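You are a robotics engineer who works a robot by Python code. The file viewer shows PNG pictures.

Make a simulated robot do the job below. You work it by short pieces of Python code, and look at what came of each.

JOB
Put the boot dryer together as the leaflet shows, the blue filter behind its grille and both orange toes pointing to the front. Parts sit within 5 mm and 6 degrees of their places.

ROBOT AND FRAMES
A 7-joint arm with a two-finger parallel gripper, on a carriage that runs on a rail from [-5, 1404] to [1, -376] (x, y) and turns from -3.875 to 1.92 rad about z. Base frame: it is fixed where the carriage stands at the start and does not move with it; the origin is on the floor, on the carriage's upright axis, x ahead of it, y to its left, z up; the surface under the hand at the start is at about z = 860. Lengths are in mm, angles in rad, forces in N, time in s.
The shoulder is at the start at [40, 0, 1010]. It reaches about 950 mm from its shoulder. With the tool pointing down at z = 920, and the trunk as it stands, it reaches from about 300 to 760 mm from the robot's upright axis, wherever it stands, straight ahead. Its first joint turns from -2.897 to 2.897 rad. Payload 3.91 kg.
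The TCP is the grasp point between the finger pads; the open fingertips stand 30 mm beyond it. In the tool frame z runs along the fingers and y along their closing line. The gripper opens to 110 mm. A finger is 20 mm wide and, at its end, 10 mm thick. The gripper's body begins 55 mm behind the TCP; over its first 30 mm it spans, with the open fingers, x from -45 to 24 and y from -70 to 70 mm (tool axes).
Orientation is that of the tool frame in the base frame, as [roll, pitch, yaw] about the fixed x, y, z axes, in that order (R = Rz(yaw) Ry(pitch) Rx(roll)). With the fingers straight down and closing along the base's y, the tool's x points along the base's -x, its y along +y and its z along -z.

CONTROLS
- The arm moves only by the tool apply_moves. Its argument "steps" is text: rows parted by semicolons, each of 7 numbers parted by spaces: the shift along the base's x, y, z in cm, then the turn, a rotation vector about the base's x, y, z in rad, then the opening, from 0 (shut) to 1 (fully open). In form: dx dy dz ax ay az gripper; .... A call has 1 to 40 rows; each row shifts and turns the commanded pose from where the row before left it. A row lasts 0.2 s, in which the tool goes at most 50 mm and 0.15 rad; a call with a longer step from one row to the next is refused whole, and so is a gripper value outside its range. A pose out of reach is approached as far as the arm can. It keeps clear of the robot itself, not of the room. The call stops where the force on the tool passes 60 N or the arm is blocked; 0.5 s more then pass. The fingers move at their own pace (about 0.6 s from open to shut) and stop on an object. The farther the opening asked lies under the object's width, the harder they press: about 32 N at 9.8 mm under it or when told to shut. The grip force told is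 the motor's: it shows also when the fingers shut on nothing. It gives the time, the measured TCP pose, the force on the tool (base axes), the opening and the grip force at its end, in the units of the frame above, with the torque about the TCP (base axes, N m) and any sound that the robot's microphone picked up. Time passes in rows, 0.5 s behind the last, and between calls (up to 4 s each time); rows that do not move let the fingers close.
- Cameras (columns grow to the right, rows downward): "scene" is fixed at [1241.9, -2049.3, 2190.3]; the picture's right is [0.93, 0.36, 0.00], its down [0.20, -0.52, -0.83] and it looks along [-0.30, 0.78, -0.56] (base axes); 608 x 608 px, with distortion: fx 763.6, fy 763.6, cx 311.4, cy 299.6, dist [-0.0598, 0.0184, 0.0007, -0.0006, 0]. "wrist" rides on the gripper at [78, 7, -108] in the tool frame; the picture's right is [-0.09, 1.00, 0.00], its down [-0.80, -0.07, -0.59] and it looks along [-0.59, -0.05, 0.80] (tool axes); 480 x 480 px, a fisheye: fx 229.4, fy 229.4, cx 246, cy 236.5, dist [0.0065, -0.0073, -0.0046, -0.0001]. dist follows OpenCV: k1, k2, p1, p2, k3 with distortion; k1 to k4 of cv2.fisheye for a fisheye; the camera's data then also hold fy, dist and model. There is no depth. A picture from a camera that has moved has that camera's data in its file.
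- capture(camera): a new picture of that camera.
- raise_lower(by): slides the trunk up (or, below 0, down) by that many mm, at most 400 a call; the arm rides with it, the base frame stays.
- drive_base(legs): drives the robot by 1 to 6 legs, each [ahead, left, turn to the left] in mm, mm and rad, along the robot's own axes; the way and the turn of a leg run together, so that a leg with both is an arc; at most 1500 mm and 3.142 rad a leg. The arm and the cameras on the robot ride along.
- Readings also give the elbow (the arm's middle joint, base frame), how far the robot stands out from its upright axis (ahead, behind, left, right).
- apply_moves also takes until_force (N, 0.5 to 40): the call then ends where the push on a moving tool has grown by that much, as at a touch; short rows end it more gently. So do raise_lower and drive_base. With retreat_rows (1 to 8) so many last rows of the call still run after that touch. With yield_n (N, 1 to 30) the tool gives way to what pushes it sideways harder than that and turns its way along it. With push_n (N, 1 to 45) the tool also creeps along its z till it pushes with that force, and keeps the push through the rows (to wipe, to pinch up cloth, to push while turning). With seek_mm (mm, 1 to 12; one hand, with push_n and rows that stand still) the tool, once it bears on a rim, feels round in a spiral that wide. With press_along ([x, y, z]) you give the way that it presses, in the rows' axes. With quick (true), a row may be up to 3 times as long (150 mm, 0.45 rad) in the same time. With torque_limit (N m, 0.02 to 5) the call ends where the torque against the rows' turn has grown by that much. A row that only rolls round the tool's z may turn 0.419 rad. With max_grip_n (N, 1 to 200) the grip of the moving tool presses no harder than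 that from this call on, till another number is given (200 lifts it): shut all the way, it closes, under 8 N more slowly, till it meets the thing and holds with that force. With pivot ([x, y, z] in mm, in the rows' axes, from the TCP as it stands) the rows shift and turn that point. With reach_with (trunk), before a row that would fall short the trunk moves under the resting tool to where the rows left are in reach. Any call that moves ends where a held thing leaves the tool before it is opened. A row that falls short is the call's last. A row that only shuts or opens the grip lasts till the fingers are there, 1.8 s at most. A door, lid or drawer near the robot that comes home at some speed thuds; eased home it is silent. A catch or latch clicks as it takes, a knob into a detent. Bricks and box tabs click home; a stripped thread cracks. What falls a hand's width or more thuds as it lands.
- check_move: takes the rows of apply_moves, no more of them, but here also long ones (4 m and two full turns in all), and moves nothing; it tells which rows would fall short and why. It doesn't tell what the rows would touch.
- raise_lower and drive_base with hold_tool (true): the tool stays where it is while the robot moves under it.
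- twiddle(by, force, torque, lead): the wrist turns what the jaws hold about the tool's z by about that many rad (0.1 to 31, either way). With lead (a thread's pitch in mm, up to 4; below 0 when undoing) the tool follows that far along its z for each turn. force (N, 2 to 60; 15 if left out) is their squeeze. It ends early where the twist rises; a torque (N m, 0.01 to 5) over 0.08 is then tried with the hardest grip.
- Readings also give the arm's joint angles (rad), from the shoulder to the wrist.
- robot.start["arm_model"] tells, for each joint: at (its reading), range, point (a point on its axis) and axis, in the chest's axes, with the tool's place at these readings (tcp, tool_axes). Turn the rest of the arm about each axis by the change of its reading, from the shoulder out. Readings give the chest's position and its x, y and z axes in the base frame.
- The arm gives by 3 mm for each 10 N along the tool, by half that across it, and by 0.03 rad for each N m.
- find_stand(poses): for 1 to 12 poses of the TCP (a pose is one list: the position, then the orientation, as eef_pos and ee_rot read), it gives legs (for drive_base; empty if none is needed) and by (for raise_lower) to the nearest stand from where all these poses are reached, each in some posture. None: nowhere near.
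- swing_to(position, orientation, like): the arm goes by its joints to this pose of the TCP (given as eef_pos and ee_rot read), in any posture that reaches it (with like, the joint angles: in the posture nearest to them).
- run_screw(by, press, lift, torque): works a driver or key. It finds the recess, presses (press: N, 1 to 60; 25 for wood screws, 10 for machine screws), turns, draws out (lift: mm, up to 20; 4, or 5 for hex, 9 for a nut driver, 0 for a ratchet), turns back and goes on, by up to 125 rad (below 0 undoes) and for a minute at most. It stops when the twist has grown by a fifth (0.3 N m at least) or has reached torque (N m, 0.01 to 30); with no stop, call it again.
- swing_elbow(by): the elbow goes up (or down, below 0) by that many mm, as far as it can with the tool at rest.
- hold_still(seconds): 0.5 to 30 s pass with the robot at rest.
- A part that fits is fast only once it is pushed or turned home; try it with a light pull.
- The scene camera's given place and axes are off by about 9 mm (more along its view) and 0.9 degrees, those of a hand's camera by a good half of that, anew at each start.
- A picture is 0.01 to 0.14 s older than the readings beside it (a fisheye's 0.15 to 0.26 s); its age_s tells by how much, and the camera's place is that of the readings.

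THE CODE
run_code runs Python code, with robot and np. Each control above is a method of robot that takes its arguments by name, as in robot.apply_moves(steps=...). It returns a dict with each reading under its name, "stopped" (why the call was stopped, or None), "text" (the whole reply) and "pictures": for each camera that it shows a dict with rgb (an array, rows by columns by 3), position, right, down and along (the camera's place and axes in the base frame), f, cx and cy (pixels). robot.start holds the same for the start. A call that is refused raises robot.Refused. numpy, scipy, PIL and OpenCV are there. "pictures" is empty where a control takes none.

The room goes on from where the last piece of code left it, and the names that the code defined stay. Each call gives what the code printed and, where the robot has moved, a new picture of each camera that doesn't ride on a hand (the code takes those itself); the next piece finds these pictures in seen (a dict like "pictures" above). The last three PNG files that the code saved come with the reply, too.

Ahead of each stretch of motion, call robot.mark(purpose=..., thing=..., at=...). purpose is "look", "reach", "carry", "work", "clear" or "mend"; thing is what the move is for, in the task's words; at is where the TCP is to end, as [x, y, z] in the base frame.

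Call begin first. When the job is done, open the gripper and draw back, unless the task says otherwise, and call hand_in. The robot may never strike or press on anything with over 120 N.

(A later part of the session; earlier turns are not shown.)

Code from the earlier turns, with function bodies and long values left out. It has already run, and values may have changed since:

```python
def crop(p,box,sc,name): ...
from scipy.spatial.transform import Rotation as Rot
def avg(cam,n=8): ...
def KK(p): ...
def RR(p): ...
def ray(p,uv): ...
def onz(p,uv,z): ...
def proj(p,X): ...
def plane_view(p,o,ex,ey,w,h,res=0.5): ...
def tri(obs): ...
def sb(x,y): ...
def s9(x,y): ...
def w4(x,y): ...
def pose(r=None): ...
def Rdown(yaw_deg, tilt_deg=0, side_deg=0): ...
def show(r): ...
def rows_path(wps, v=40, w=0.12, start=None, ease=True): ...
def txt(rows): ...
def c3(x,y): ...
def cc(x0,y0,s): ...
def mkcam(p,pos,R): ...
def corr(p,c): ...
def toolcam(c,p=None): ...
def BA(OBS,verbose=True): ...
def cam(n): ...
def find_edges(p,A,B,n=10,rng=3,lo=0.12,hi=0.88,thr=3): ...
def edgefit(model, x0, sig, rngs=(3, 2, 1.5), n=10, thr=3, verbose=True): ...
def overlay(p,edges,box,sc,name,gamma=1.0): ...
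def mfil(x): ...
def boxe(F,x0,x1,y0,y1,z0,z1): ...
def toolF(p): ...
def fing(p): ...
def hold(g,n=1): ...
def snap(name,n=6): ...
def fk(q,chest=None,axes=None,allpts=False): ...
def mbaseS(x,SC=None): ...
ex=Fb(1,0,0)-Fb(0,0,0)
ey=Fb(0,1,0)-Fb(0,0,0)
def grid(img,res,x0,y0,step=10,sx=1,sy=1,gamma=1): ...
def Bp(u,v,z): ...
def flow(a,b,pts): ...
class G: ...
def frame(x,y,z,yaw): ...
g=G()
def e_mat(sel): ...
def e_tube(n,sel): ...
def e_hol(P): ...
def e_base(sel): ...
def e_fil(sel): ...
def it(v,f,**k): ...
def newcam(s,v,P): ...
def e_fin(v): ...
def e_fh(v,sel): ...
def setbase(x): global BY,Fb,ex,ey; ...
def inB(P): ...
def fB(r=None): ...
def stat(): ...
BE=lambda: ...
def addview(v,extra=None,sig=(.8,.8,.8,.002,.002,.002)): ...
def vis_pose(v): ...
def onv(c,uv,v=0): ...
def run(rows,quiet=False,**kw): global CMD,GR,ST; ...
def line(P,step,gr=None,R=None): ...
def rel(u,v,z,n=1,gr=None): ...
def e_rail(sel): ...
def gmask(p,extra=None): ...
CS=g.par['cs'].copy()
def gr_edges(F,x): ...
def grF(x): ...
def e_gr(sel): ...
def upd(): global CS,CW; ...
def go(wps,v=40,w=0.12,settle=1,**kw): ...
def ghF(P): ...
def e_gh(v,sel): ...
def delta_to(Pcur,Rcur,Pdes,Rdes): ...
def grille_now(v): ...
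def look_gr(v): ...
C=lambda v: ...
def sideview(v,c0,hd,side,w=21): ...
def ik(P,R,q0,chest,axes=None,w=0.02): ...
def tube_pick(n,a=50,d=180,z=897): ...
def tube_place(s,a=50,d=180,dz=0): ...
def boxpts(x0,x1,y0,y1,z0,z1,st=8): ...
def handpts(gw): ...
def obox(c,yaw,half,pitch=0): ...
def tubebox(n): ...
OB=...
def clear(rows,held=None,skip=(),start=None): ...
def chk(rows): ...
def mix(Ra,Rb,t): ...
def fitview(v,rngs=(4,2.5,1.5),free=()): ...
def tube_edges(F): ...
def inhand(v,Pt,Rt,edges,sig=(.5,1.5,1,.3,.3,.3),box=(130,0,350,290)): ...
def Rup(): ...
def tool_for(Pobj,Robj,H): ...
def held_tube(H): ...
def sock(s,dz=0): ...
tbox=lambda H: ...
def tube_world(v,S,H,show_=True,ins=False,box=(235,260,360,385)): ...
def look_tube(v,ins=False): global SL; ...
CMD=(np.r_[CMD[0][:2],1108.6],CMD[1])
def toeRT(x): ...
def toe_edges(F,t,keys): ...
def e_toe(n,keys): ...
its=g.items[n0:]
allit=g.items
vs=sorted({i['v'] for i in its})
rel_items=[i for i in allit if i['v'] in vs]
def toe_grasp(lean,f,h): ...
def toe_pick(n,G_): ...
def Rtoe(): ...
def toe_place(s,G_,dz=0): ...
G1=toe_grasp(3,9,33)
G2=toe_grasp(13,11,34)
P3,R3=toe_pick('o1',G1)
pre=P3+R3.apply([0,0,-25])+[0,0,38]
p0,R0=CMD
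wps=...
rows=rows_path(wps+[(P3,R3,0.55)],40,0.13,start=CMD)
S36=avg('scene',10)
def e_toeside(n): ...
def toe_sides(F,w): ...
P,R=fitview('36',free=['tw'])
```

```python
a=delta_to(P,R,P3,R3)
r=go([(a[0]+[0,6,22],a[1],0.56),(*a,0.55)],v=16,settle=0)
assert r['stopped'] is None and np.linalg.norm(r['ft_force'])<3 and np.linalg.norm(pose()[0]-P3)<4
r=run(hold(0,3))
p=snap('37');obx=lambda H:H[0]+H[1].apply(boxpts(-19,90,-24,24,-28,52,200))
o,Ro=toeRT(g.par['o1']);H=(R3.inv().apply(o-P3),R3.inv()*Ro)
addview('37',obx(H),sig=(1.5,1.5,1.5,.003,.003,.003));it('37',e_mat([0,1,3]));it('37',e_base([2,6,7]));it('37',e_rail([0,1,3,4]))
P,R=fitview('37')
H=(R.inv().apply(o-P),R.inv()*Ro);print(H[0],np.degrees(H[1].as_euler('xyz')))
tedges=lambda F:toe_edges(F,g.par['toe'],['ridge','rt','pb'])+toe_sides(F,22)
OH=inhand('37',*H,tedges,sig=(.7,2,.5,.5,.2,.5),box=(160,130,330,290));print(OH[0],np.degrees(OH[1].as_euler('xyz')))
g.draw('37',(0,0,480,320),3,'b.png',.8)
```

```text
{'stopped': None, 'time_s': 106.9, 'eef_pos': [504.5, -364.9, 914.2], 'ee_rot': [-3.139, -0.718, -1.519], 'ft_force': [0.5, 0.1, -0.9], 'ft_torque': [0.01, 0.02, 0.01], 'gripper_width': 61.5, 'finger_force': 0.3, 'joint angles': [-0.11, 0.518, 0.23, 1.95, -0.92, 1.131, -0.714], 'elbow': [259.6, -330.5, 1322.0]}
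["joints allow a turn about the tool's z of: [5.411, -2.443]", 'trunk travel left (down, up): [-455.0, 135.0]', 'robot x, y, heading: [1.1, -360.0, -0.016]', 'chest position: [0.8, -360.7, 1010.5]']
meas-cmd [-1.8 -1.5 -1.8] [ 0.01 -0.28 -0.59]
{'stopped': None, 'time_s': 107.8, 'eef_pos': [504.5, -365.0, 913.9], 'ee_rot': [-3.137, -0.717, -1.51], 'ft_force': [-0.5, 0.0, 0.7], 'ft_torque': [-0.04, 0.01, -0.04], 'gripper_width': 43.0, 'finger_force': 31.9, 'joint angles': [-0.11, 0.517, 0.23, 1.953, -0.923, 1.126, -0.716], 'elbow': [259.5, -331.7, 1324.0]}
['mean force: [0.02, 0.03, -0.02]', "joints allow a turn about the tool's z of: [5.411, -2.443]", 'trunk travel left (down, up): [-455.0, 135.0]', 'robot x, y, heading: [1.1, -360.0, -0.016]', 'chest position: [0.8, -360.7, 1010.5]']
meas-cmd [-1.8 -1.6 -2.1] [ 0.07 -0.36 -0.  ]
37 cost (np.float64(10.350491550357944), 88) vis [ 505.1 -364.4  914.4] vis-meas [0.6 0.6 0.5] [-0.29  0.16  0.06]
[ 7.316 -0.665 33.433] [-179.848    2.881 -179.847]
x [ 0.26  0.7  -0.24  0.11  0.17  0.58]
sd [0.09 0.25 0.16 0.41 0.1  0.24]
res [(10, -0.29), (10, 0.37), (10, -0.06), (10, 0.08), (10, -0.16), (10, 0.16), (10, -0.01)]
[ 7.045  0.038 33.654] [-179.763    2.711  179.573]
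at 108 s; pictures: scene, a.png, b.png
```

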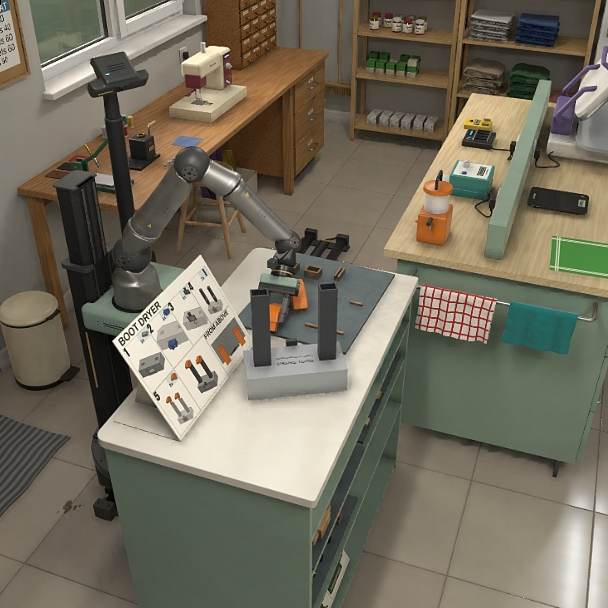

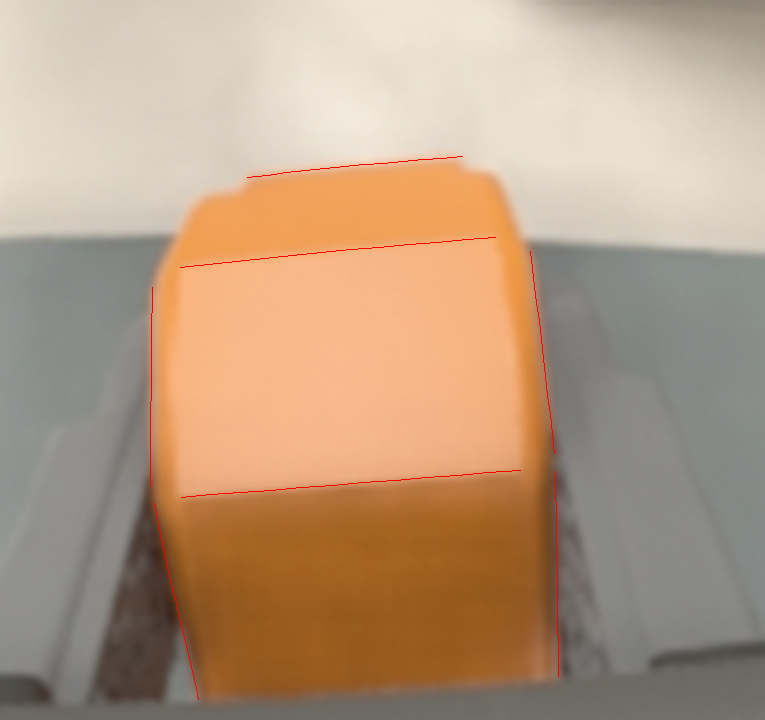

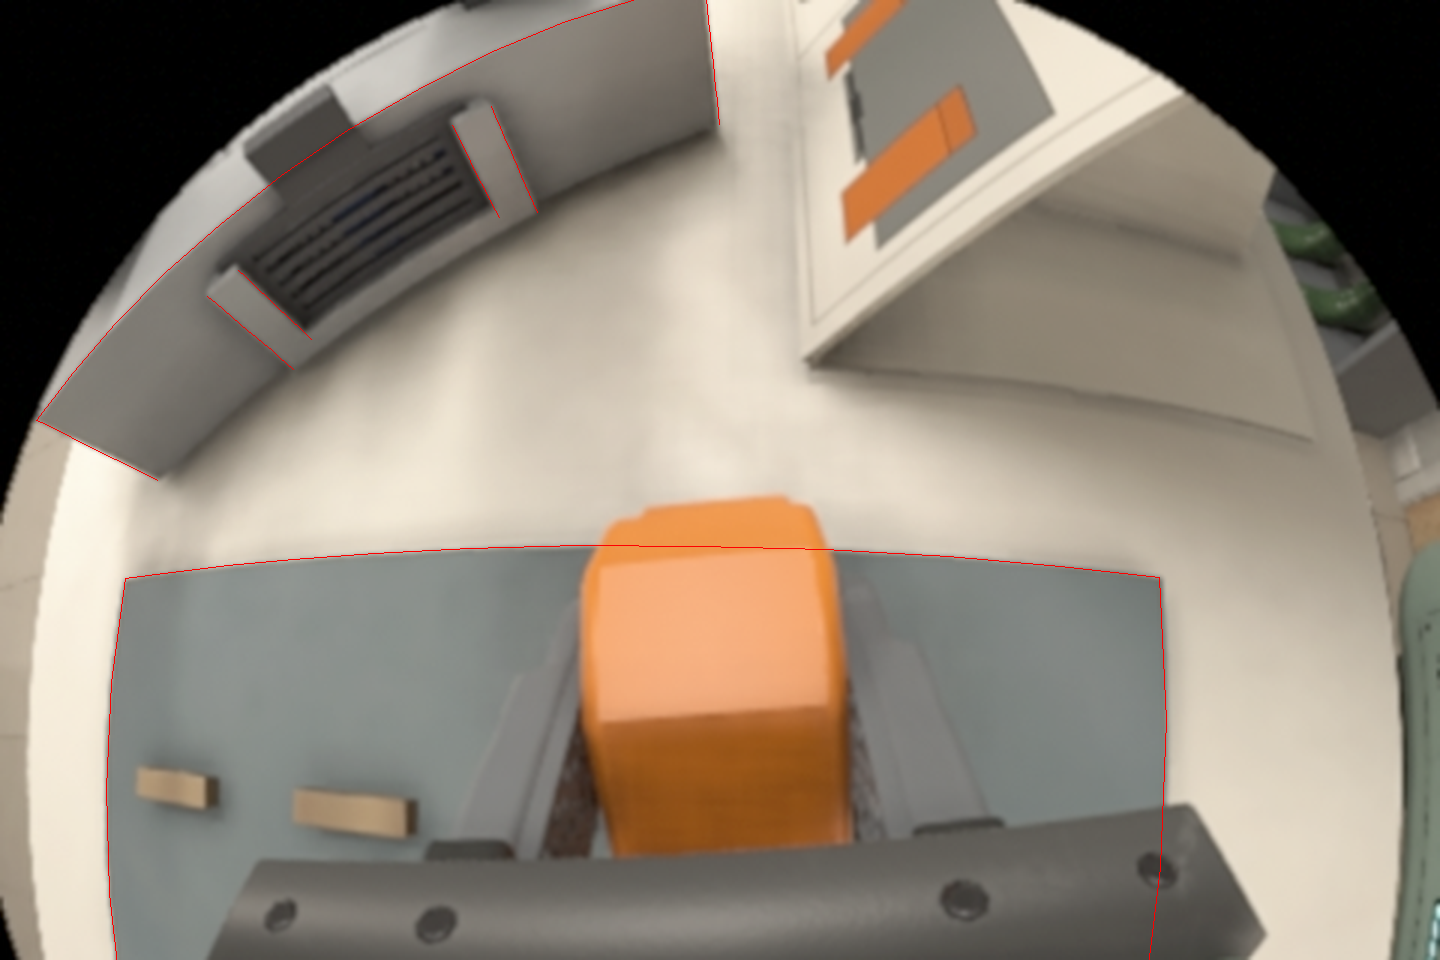

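```python
def toe_tgt(s,dz=0,dv=0): return sock(s,222.6+dz)+dv*ey
robot.mark(purpose='carry',thing='first orange toe',at=tool_for(toe_tgt(-1),Rtoe(),OH)[0].tolist())
pb,Rb=pose();r=robot.raise_lower(by=125);ST=r;show(r);pa,Ra=pose();CMD=(CMD[0]+[0,0,pa[2]-pb[2]],CMD[1])
held_toe=lambda H:H[0]+H[1].apply(np.vstack([boxpts(-17,90,-22,22,-3,50),boxpts(-12,12,-18,18,-26.3,0)]))
del OB['toe1']
Ph,Rh=tool_for(toe_tgt(-1,23.7+20,42),Rtoe(),OH);p0,R0=CMD
wps=[(np.array([515,-440,1170]),mix(R0,Rh,0.55),0),(Ph+[0.5,1.5,1.5],Rh,0)]
rows=rows_path(wps,38,0.12,start=CMD);clear(rows,held_toe(OH));chk(rows)
```

```text
{'stopped': None, 'time_s': 109.9, 'eef_pos': [505.7, -364.2, 1039.8], 'ee_rot': [-3.138, -0.716, -1.512], 'ft_force': [-0.5, -0.8, -1.1], 'ft_torque': [0.0, -0.01, 0.02], 'gripper_width': 43.0, 'finger_force': 32.0, 'joint angles': [-0.112, 0.515, 0.229, 1.953, -0.923, 1.126, -0.717], 'elbow': [258.1, -332.1, 1445.4]}
['trunk travel left (down, up): [-580.0, 10.0]', 'robot x, y, heading: [1.1, -360.0, -0.016]', 'chest position: [0.9, -360.9, 1134.6]']
10 rows [((26.3, 9), ('held', 'tubeL'))]
every row is in reach
at 110 s; pictures: scene
```

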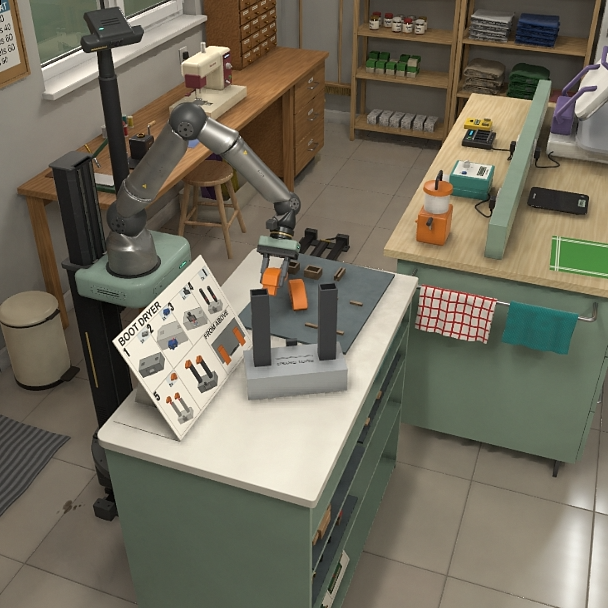

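```python
r=go(wps,v=36,w=0.12,settle=2);stat()
p=snap('38');S38=avg('scene',8)
g.add('topL',[0,0,0,0],[1.5,1.5,.7,1]);g.add('topR',[0,0,0,0],[1.5,1.5,.7,1]);g.add('tdd',[43.8,32,36.2,24.2],.5)
def topF(P,s):
    b=P['base'];o=P['topL' if s<0 else 'topR'];c=frame(*b[:4])(s*b[7]+o[0],b[8]+o[1],220+o[2]);return frame(*c,b[3]+o[3])
def e_top(s,sel=range(8)):
    def f(P):
        F=topF(P,s);w,d,a,b=P['tdd']/2;E=boxe(F,-w,w,-d,d,0,0)+boxe(F,-a,a,-b,b,0,0);return [E[k] for k in sel]
    return f
addview('38',obx(OH),sig=(1.5,1.5,1.5,.003,.003,.003));it('38',e_base([0,1,2,3]));it('38',e_top(-1),thr=1.5);it('38',e_top(1),thr=1.5);it('38',e_mat([0,1,3]))
P,R=fitview('38',free=['topL','topR','tdd']);g.rep()
g.draw('38',(0,0,480,320),3,'a.png',.7);g.draw('38',(180,80,300,200),9,'b.png',.7);overlay(S38,[],(225,235,345,320),11,'c.png',.7)
```

```text
{'stopped': None, 'time_s': 112.5, 'eef_pos': [555.6, -573.3, 1233.6], 'ee_rot': [-3.138, -0.053, -1.077], 'ft_force': [0.1, 0.1, -1.0], 'ft_torque': [0.0, -0.01, -0.02], 'gripper_width': 43.0, 'finger_force': 32.0, 'joint angles': [0.574, 0.424, 0.302, 1.346, -0.157, 1.349, -2.349], 'elbow': [205.2, -459.8, 1465.4]}
['mean force: [0.44, -0.83, -0.16]', "joints allow a turn about the tool's z of: [6.109, -0.698]", 'trunk travel left (down, up): [-580.0, 10.0]', 'robot x, y, heading: [1.1, -360.0, -0.016]', 'chest position: [0.9, -360.8, 1134.7]']
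meas-cmd [ 1.6  1.  -0.7] [-0.31 -0.11 -0.5 ]
inB [ -82.1   -7.9 1233.6] cmd [ -84.    -7.9 1234.3] F (array([-0. , -0.9, -0.2]), array([-0.  , -0.01, -0.02])) rpy [-179.79   -3.04  -61.71]
38 cost (np.float64(37.425272185730904), 220) vis [ 555.5 -575.4 1233.4] vis-meas [-0.1 -2.1 -0.2] [ 0.32 -0.09  0.09]
v38 [-0.723 -0.294 -0.191 -0.002 -0.    -0.   ] +- [0.779 0.79  0.622 0.002 0.001 0.002]
topL [-0.274  0.708  0.626 -0.194] +- [0.483 0.502 0.596 0.31 ]
topR [-0.083  1.036 -0.362 -0.178] +- [0.776 0.476 0.575 0.478]
tdd [43.608 32.107 36.706 24.57 ] +- [0.215 0.18  0.214 0.172]
at 113 s; pictures: scene, a.png, b.png, c.png
```

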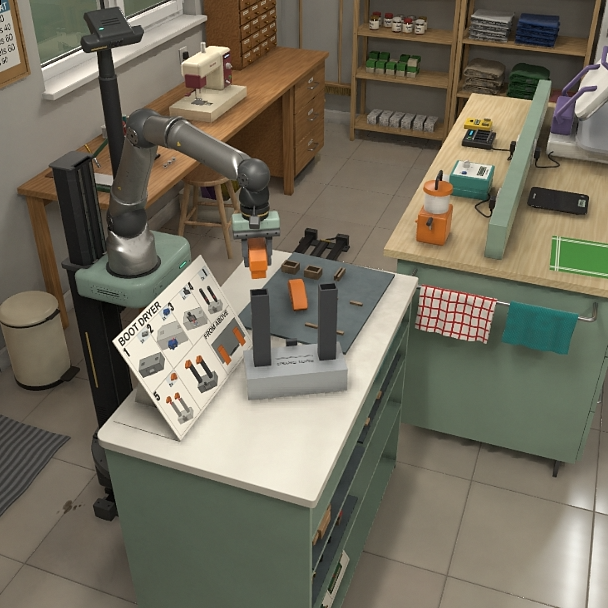

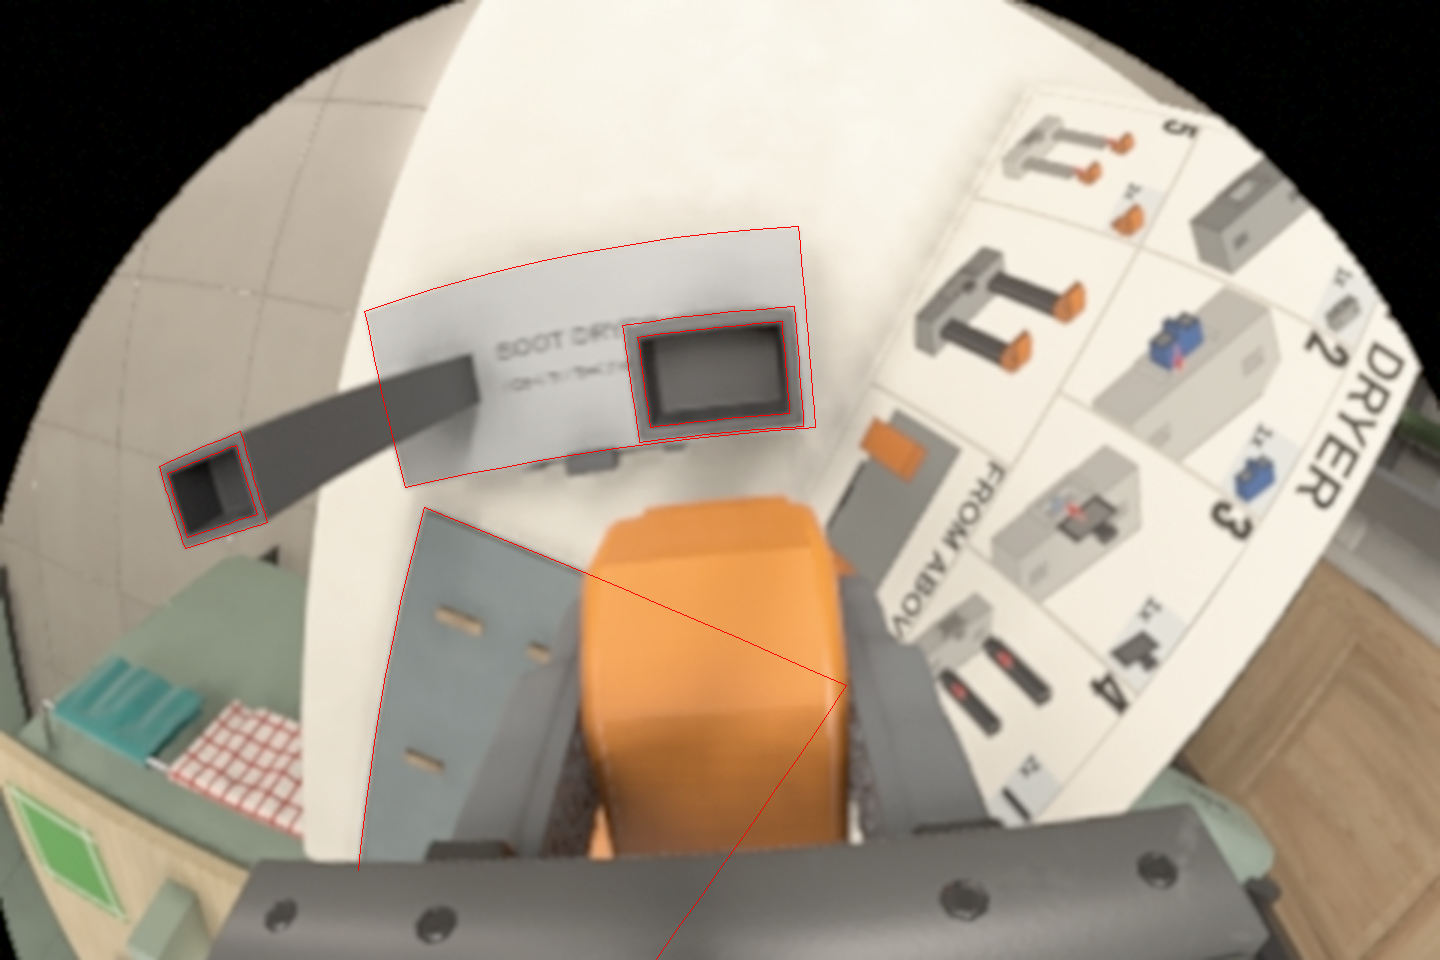

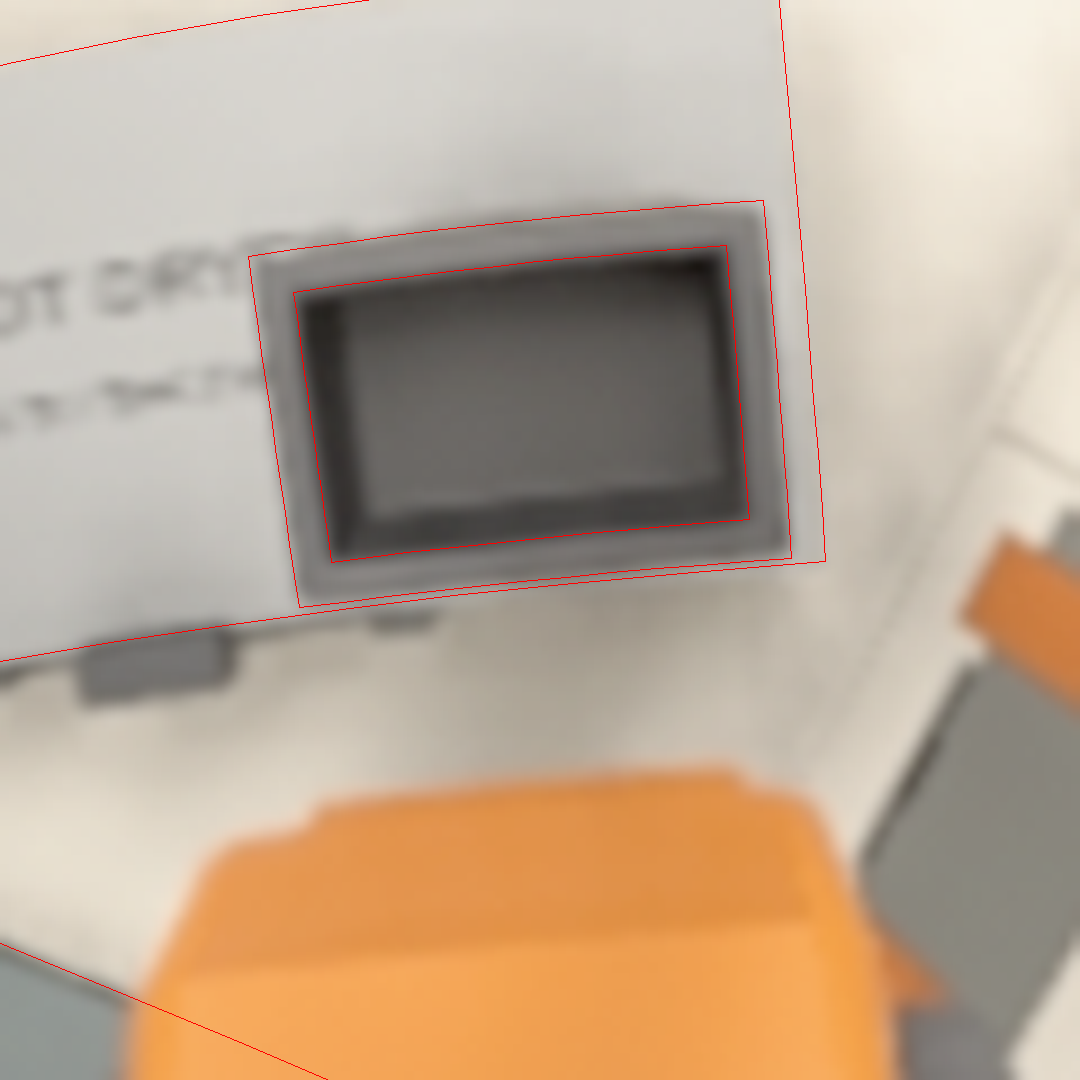

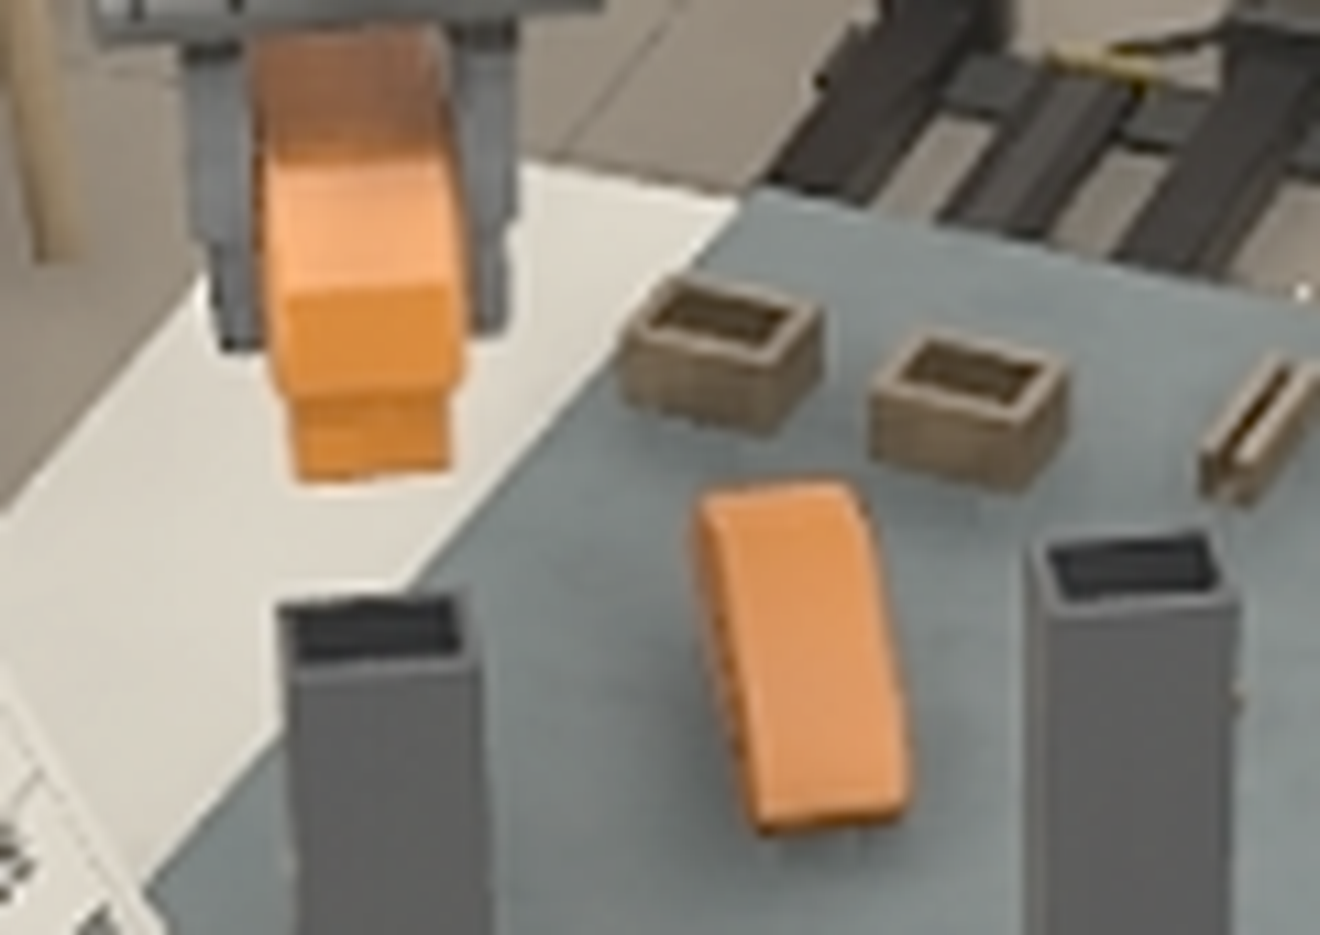

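```python
def toe_tgt(s,dz=0,dv=0): return topF(g.par,s)(0,dv,2.6+dz)
def toe_now(v,s):
    P,R=vis_pose(v);a,b=P+R.apply(OH[0]),R*OH[1];d=a+b.apply([0,0,-26.3])-topF(g.par,s)(0,0,0)
    print('tip rel',np.array([d@ex,d@ey,d[2]]).round(2),'rot',np.degrees((b*Rtoe().inv()).as_rotvec()).round(2));return a,b
OH=inhand('38',*OH,tedges,sig=(.7,1,.5,.5,.2,.5),box=(160,130,330,290))
a,b=toe_now('38',-1)
t0=delta_to(a,b,toe_tgt(-1,23.7+13,5),Rtoe());t=delta_to(a,b,toe_tgt(-1,23.7+5.5),Rtoe())
r=go([(*t0,0),(*t,0)],v=12,settle=2);stat()
def look_toe(v,s):
    global SL
    p=snap(v);SL=avg('scene',8)
    addview(v,OH[0]+OH[1].apply([[x,y,z] for y in (-23,23) for x,z in ((-12.5,-26.5),(-18,-2),(-18,28),(0,49),(90,50))]),sig=(1.5,1.5,1.5,.003,.003,.003));it(v,e_base([0,1,2,3]));it(v,e_top(s,[0,1,3,4]),thr=1.5);it(v,e_mat([0,1,3]))
    if s<0: it(v,e_top(1),thr=1.5)
    fitview(v);a,b=toe_now(v,s)
    g.draw(v,(180,130,300,210),11,'a.png',.7);overlay(SL,[],(225,235,360,320),10,'b.png',.7);return a,b
a,b=look_toe('39',-1)
```

```text
x [ 0.09  0.3  -0.39  0.42  0.05 -0.24]
sd [0.09 0.27 0.17 0.44 0.1  0.25]
res [(10, -0.35), (10, 0.42), (10, -0.11), (10, 0.02), (10, 0.01), (8, 0.25), (9, -0.24)]
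tip rel [ 1.79 40.58 19.62] rot [-0.24  0.14 -0.66]
{'stopped': None, 'time_s': 114.2, 'eef_pos': [570.8, -612.0, 1217.3], 'ee_rot': [-3.134, -0.043, -1.061], 'ft_force': [1.5, 0.8, -0.2], 'ft_torque': [-0.01, 0.03, 0.02], 'gripper_width': 43.0, 'finger_force': 31.9, 'joint angles': [0.602, 0.52, 0.29, 1.239, -0.169, 1.365, -2.417], 'elbow': [227.0, -479.4, 1448.5]}
['mean force: [0.02, 0.12, -0.14]', "joints allow a turn about the tool's z of: [5.934, -0.698]", 'trunk travel left (down, up): [-580.0, 10.0]', 'robot x, y, heading: [1.1, -360.0, -0.016]', 'chest position: [1.0, -360.9, 1134.7]']
meas-cmd [-1.2 -1.1 -2.9] [ 0.06  0.11 -0.24]
inB [ -87.7  -49.1 1217.3] cmd [ -86.1  -48.7 1220.2] F (array([ 0.1,  0.1, -0.1]), array([0.01, 0.03, 0.02])) rpy [-179.56   -2.46  -60.79]
39 cost (np.float64(21.799625855914556), 127) vis [ 571.3 -612.8 1218.2] vis-meas [ 0.5 -0.8  0.9] [-0.    0.04  0.02]
tip rel [-2.52  0.62  4.37] rot [0.04 0.34 0.2 ]
at 114 s; pictures: scene, a.png, b.png
```

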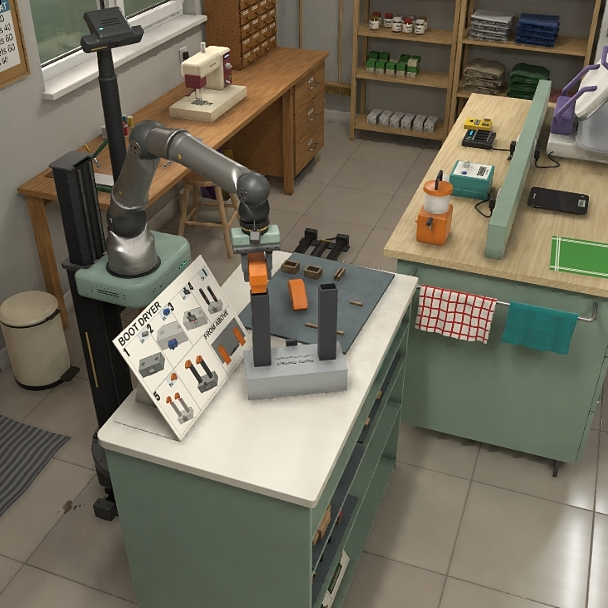

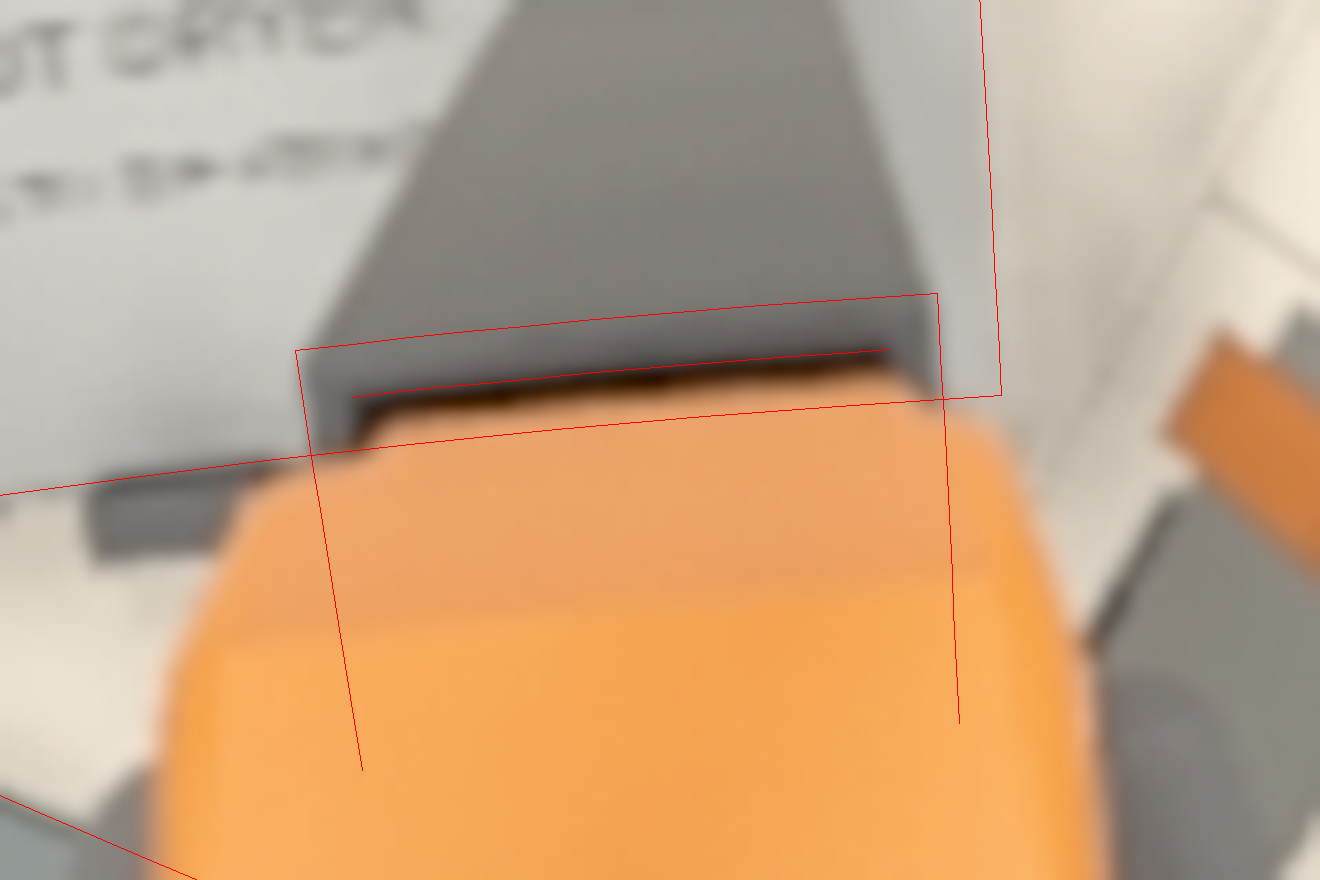

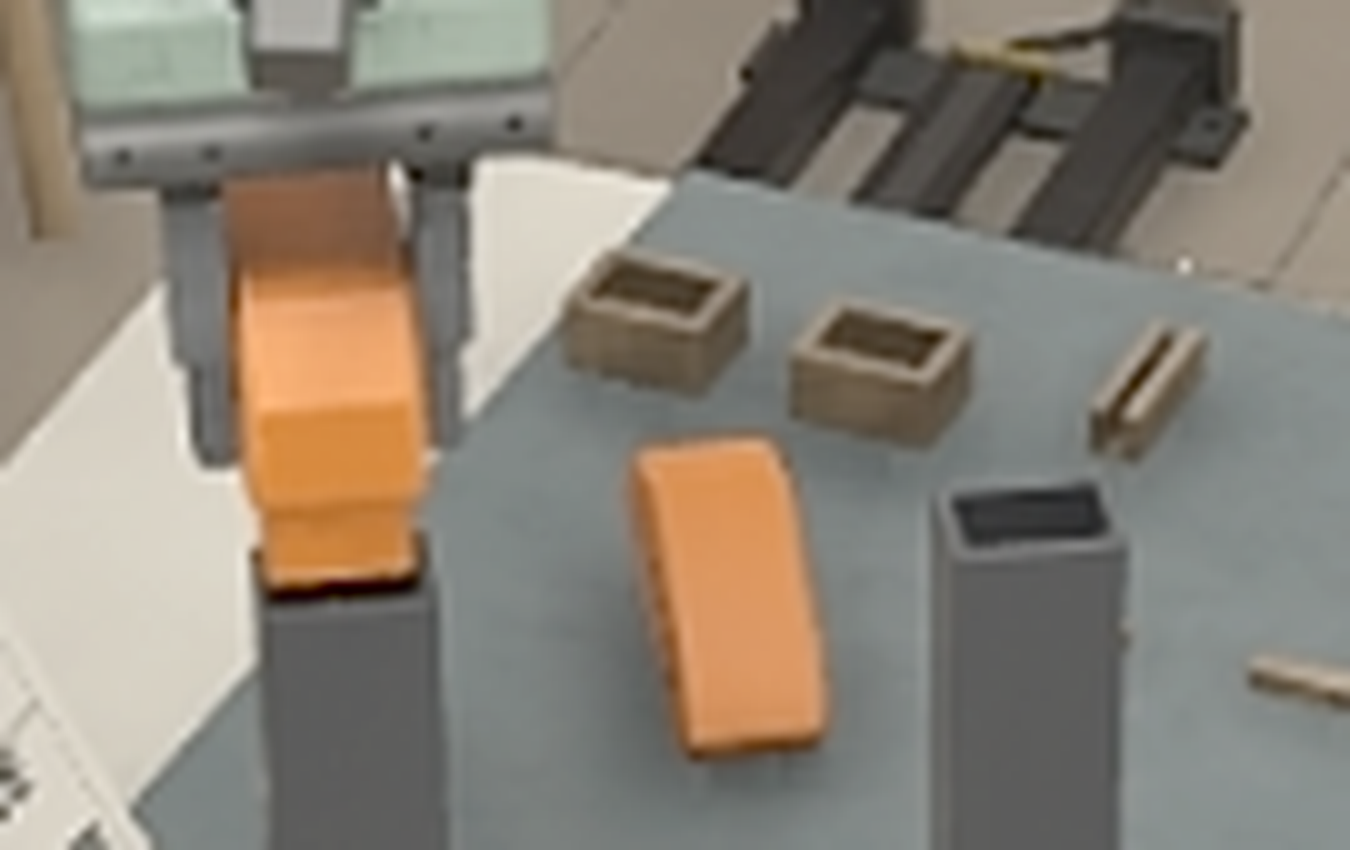

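```python
OH=(OH[0]*[1,0,1],Rot.from_euler('xyz',np.radians([180,2.75,180])))
toe_now('39',-1)
r=run(rel(1.6,-0.5,-2,2)+hold(0,2),until_force=3);stat()
a,b=look_toe('40',-1)
```

```text
tip rel [-1.87  0.67  4.38] rot [ 0.46 -0.2   0.01]
{'stopped': None, 'time_s': 115.2, 'eef_pos': [571.8, -610.9, 1214.8], 'ee_rot': [-3.134, -0.043, -1.061], 'ft_force': [-0.2, -0.9, 0.2], 'ft_torque': [-0.01, -0.03, -0.03], 'gripper_width': 43.0, 'finger_force': 31.7, 'joint angles': [0.599, 0.525, 0.29, 1.237, -0.171, 1.361, -2.414], 'elbow': [231.1, -479.4, 1445.1]}
['mean force: [0.04, 0.54, -0.55]', "joints allow a turn about the tool's z of: [5.934, -0.698]", 'trunk travel left (down, up): [-580.0, 10.0]', 'robot x, y, heading: [1.1, -360.0, -0.016]', 'chest position: [0.9, -360.9, 1134.7]']
meas-cmd [-1.8 -0.4 -3.4] [ 0.06  0.11 -0.24]
inB [ -86.3  -48.6 1214.8] cmd [ -84.5  -49.2 1218.2] F (array([ 0.3,  0.5, -0.6]), array([-0.02, -0.02, -0.03])) rpy [-179.56   -2.46  -60.79]
40 cost (np.float64(24.686825749623363), 115) vis [ 573.9 -612.7 1215.1] vis-meas [ 2.1 -1.8  0.3] [0.04 0.02 0.2 ]
tip rel [ 0.44 -0.48  1.19] rot [ 0.51 -0.22  0.2 ]
at 115 s; pictures: scene, a.png, b.png
```

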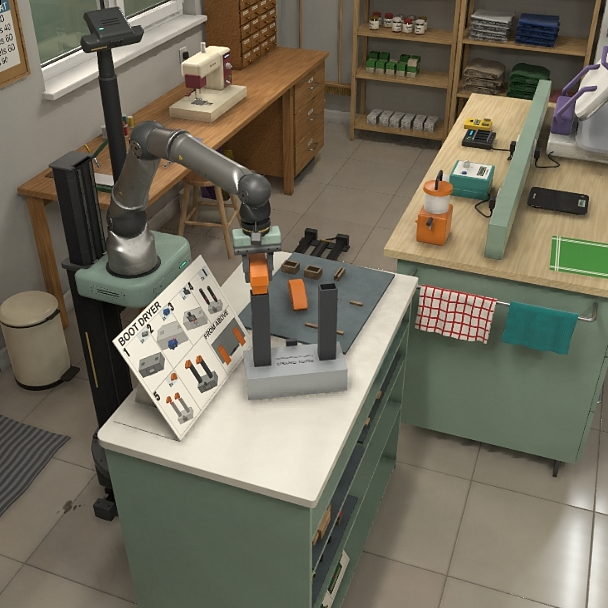

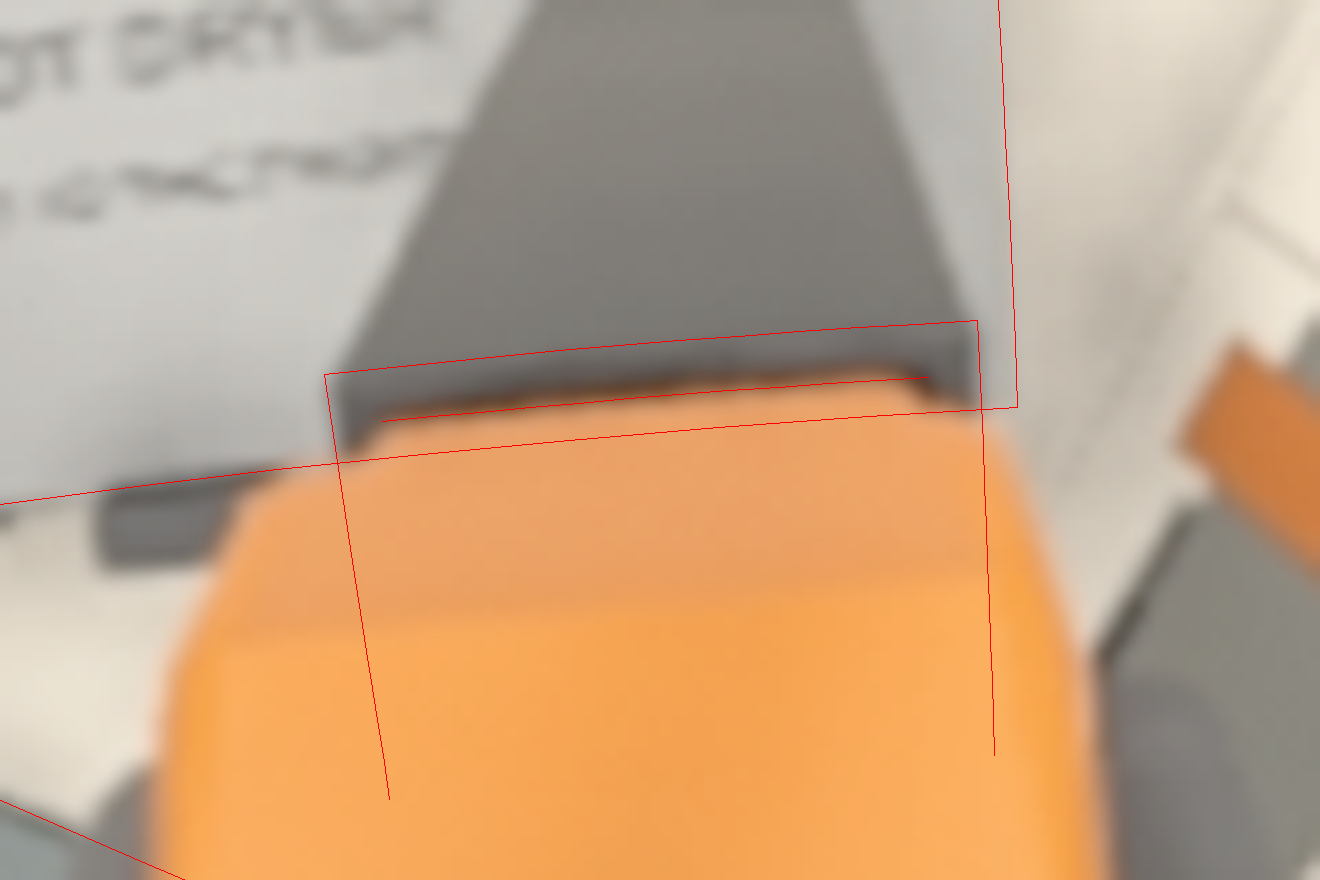

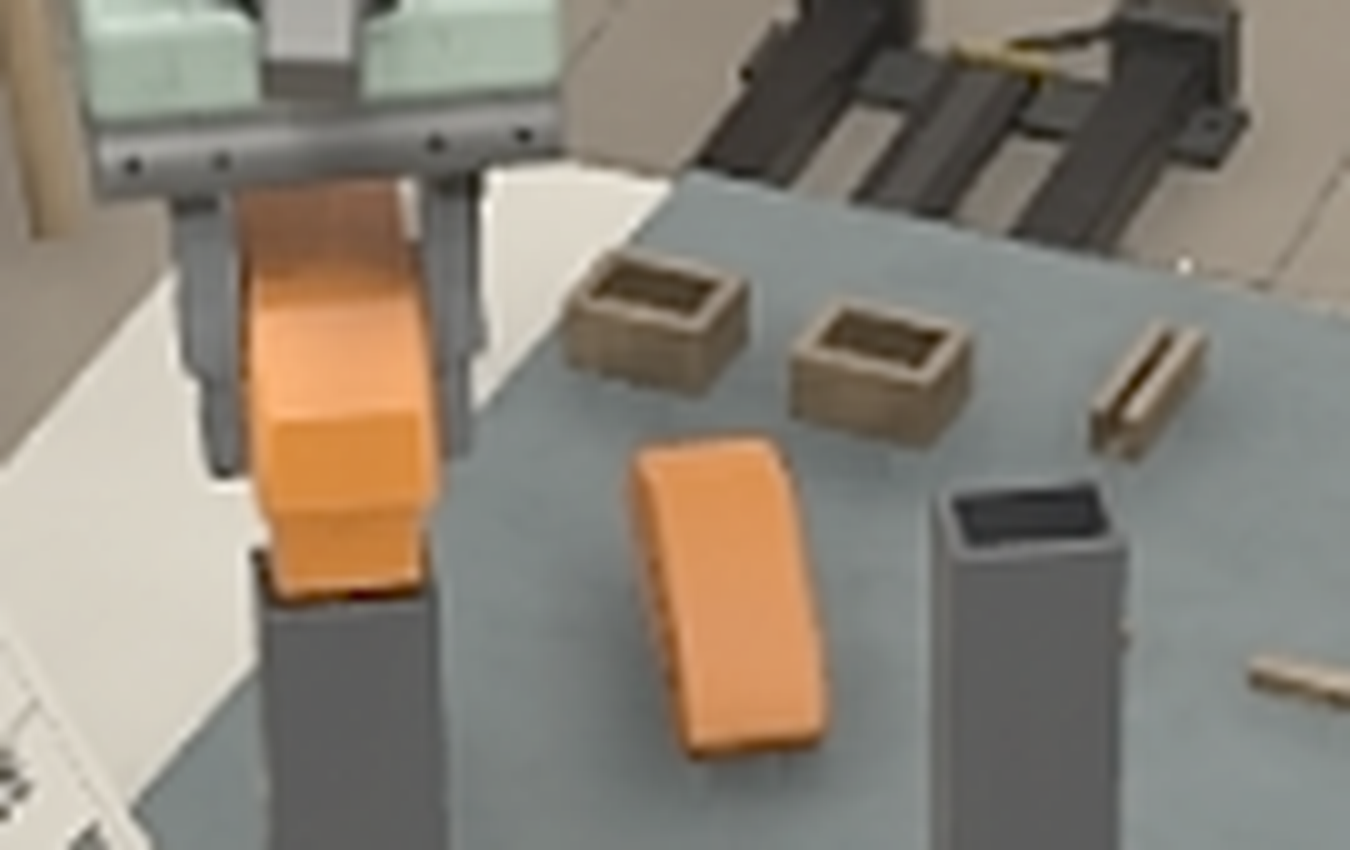

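```python
r=run(rel(-0.4,0.55,-0.3,1)+rel(0,0,-4,2)+rel(0,0,-6,2),until_force=3.5);stat()
```

```text
{'stopped': None, 'time_s': 116.6, 'eef_pos': [572.1, -612.0, 1203.8], 'ee_rot': [-3.134, -0.043, -1.061], 'ft_force': [-0.6, -0.7, 0.3], 'ft_torque': [-0.05, -0.01, 0.01], 'gripper_width': 43.0, 'finger_force': 31.8, 'joint angles': [0.602, 0.524, 0.29, 1.271, -0.171, 1.332, -2.412], 'elbow': [228.3, -480.0, 1447.0]}
["joints allow a turn about the tool's z of: [6.109, -0.698]", 'trunk travel left (down, up): [-580.0, 10.0]', 'robot x, y, heading: [1.1, -360.0, -0.016]', 'chest position: [0.9, -360.9, 1134.7]']
meas-cmd [-0.9 -1.8 -4.1] [ 0.06  0.11 -0.24]
inB [ -86.6  -49.7 1203.8] cmd [ -84.9  -48.6 1207.9] F (array([-0.9, -0.3,  0.3]), array([-0.05,  0.02,  0.01])) rpy [-179.56   -2.46  -60.79]
at 117 s; pictures: scene
```

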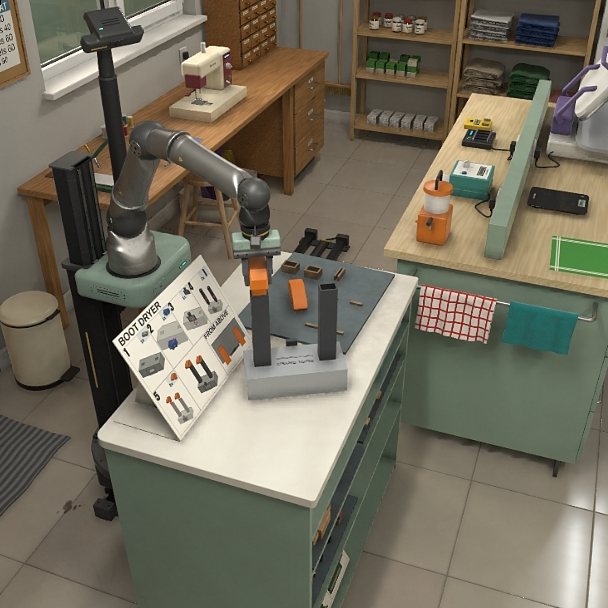

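```python
robot.mark(purpose='work',thing='first orange toe',at=tool_for(toe_tgt(-1),Rtoe(),OH)[0].tolist())
r=run(rel(0,0,-24,8),until_force=15);stat()
a,b=look_toe('41',-1)
```

```text
{'stopped': "stopped in row 8: the force on the tool changed by as much as was asked; the commanded pose now lies on the row's line, as far along as the tool got", 'time_s': 119.1, 'eef_pos': [572.0, -609.4, 1188.9], 'ee_rot': [-3.136, -0.042, -1.058], 'ft_force': [-0.8, 0.5, 2.0], 'ft_torque': [-0.02, 0.04, 0.01], 'gripper_width': 43.0, 'finger_force': 31.8, 'joint angles': [0.602, 0.532, 0.288, 1.302, -0.175, 1.293, -2.407], 'elbow': [232.0, -484.9, 1443.6]}
["joints allow a turn about the tool's z of: [6.109, -0.698]", 'trunk travel left (down, up): [-580.0, 10.0]', 'robot x, y, heading: [1.1, -360.0, -0.016]', 'chest position: [0.8, -360.8, 1134.6]', "stopped in row 8: the force on the tool changed by as much as was asked; the commanded pose now lies on the row's line, as far along as the tool got"]
meas-cmd [-1.   0.8  0. ] [ 0.05  0.23 -0.07]
inB [ -85.4  -47.4 1188.9] cmd [ -84.9  -48.6 1188.9] F (array([-0.5,  0.8,  2. ]), array([0.  , 0.04, 0.01])) rpy [-179.68   -2.41  -60.62]
41 cost (np.float64(18.691947510026484), 104) vis [ 572.5 -613.2 1188.9] vis-meas [ 0.5 -3.8  0. ] [ 0.13 -0.04 -0.02]
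tip rel [ -1.01  -0.18 -24.95] rot [ 0.59 -0.15  0.15]
at 119 s; pictures: scene, a.png, b.png
```

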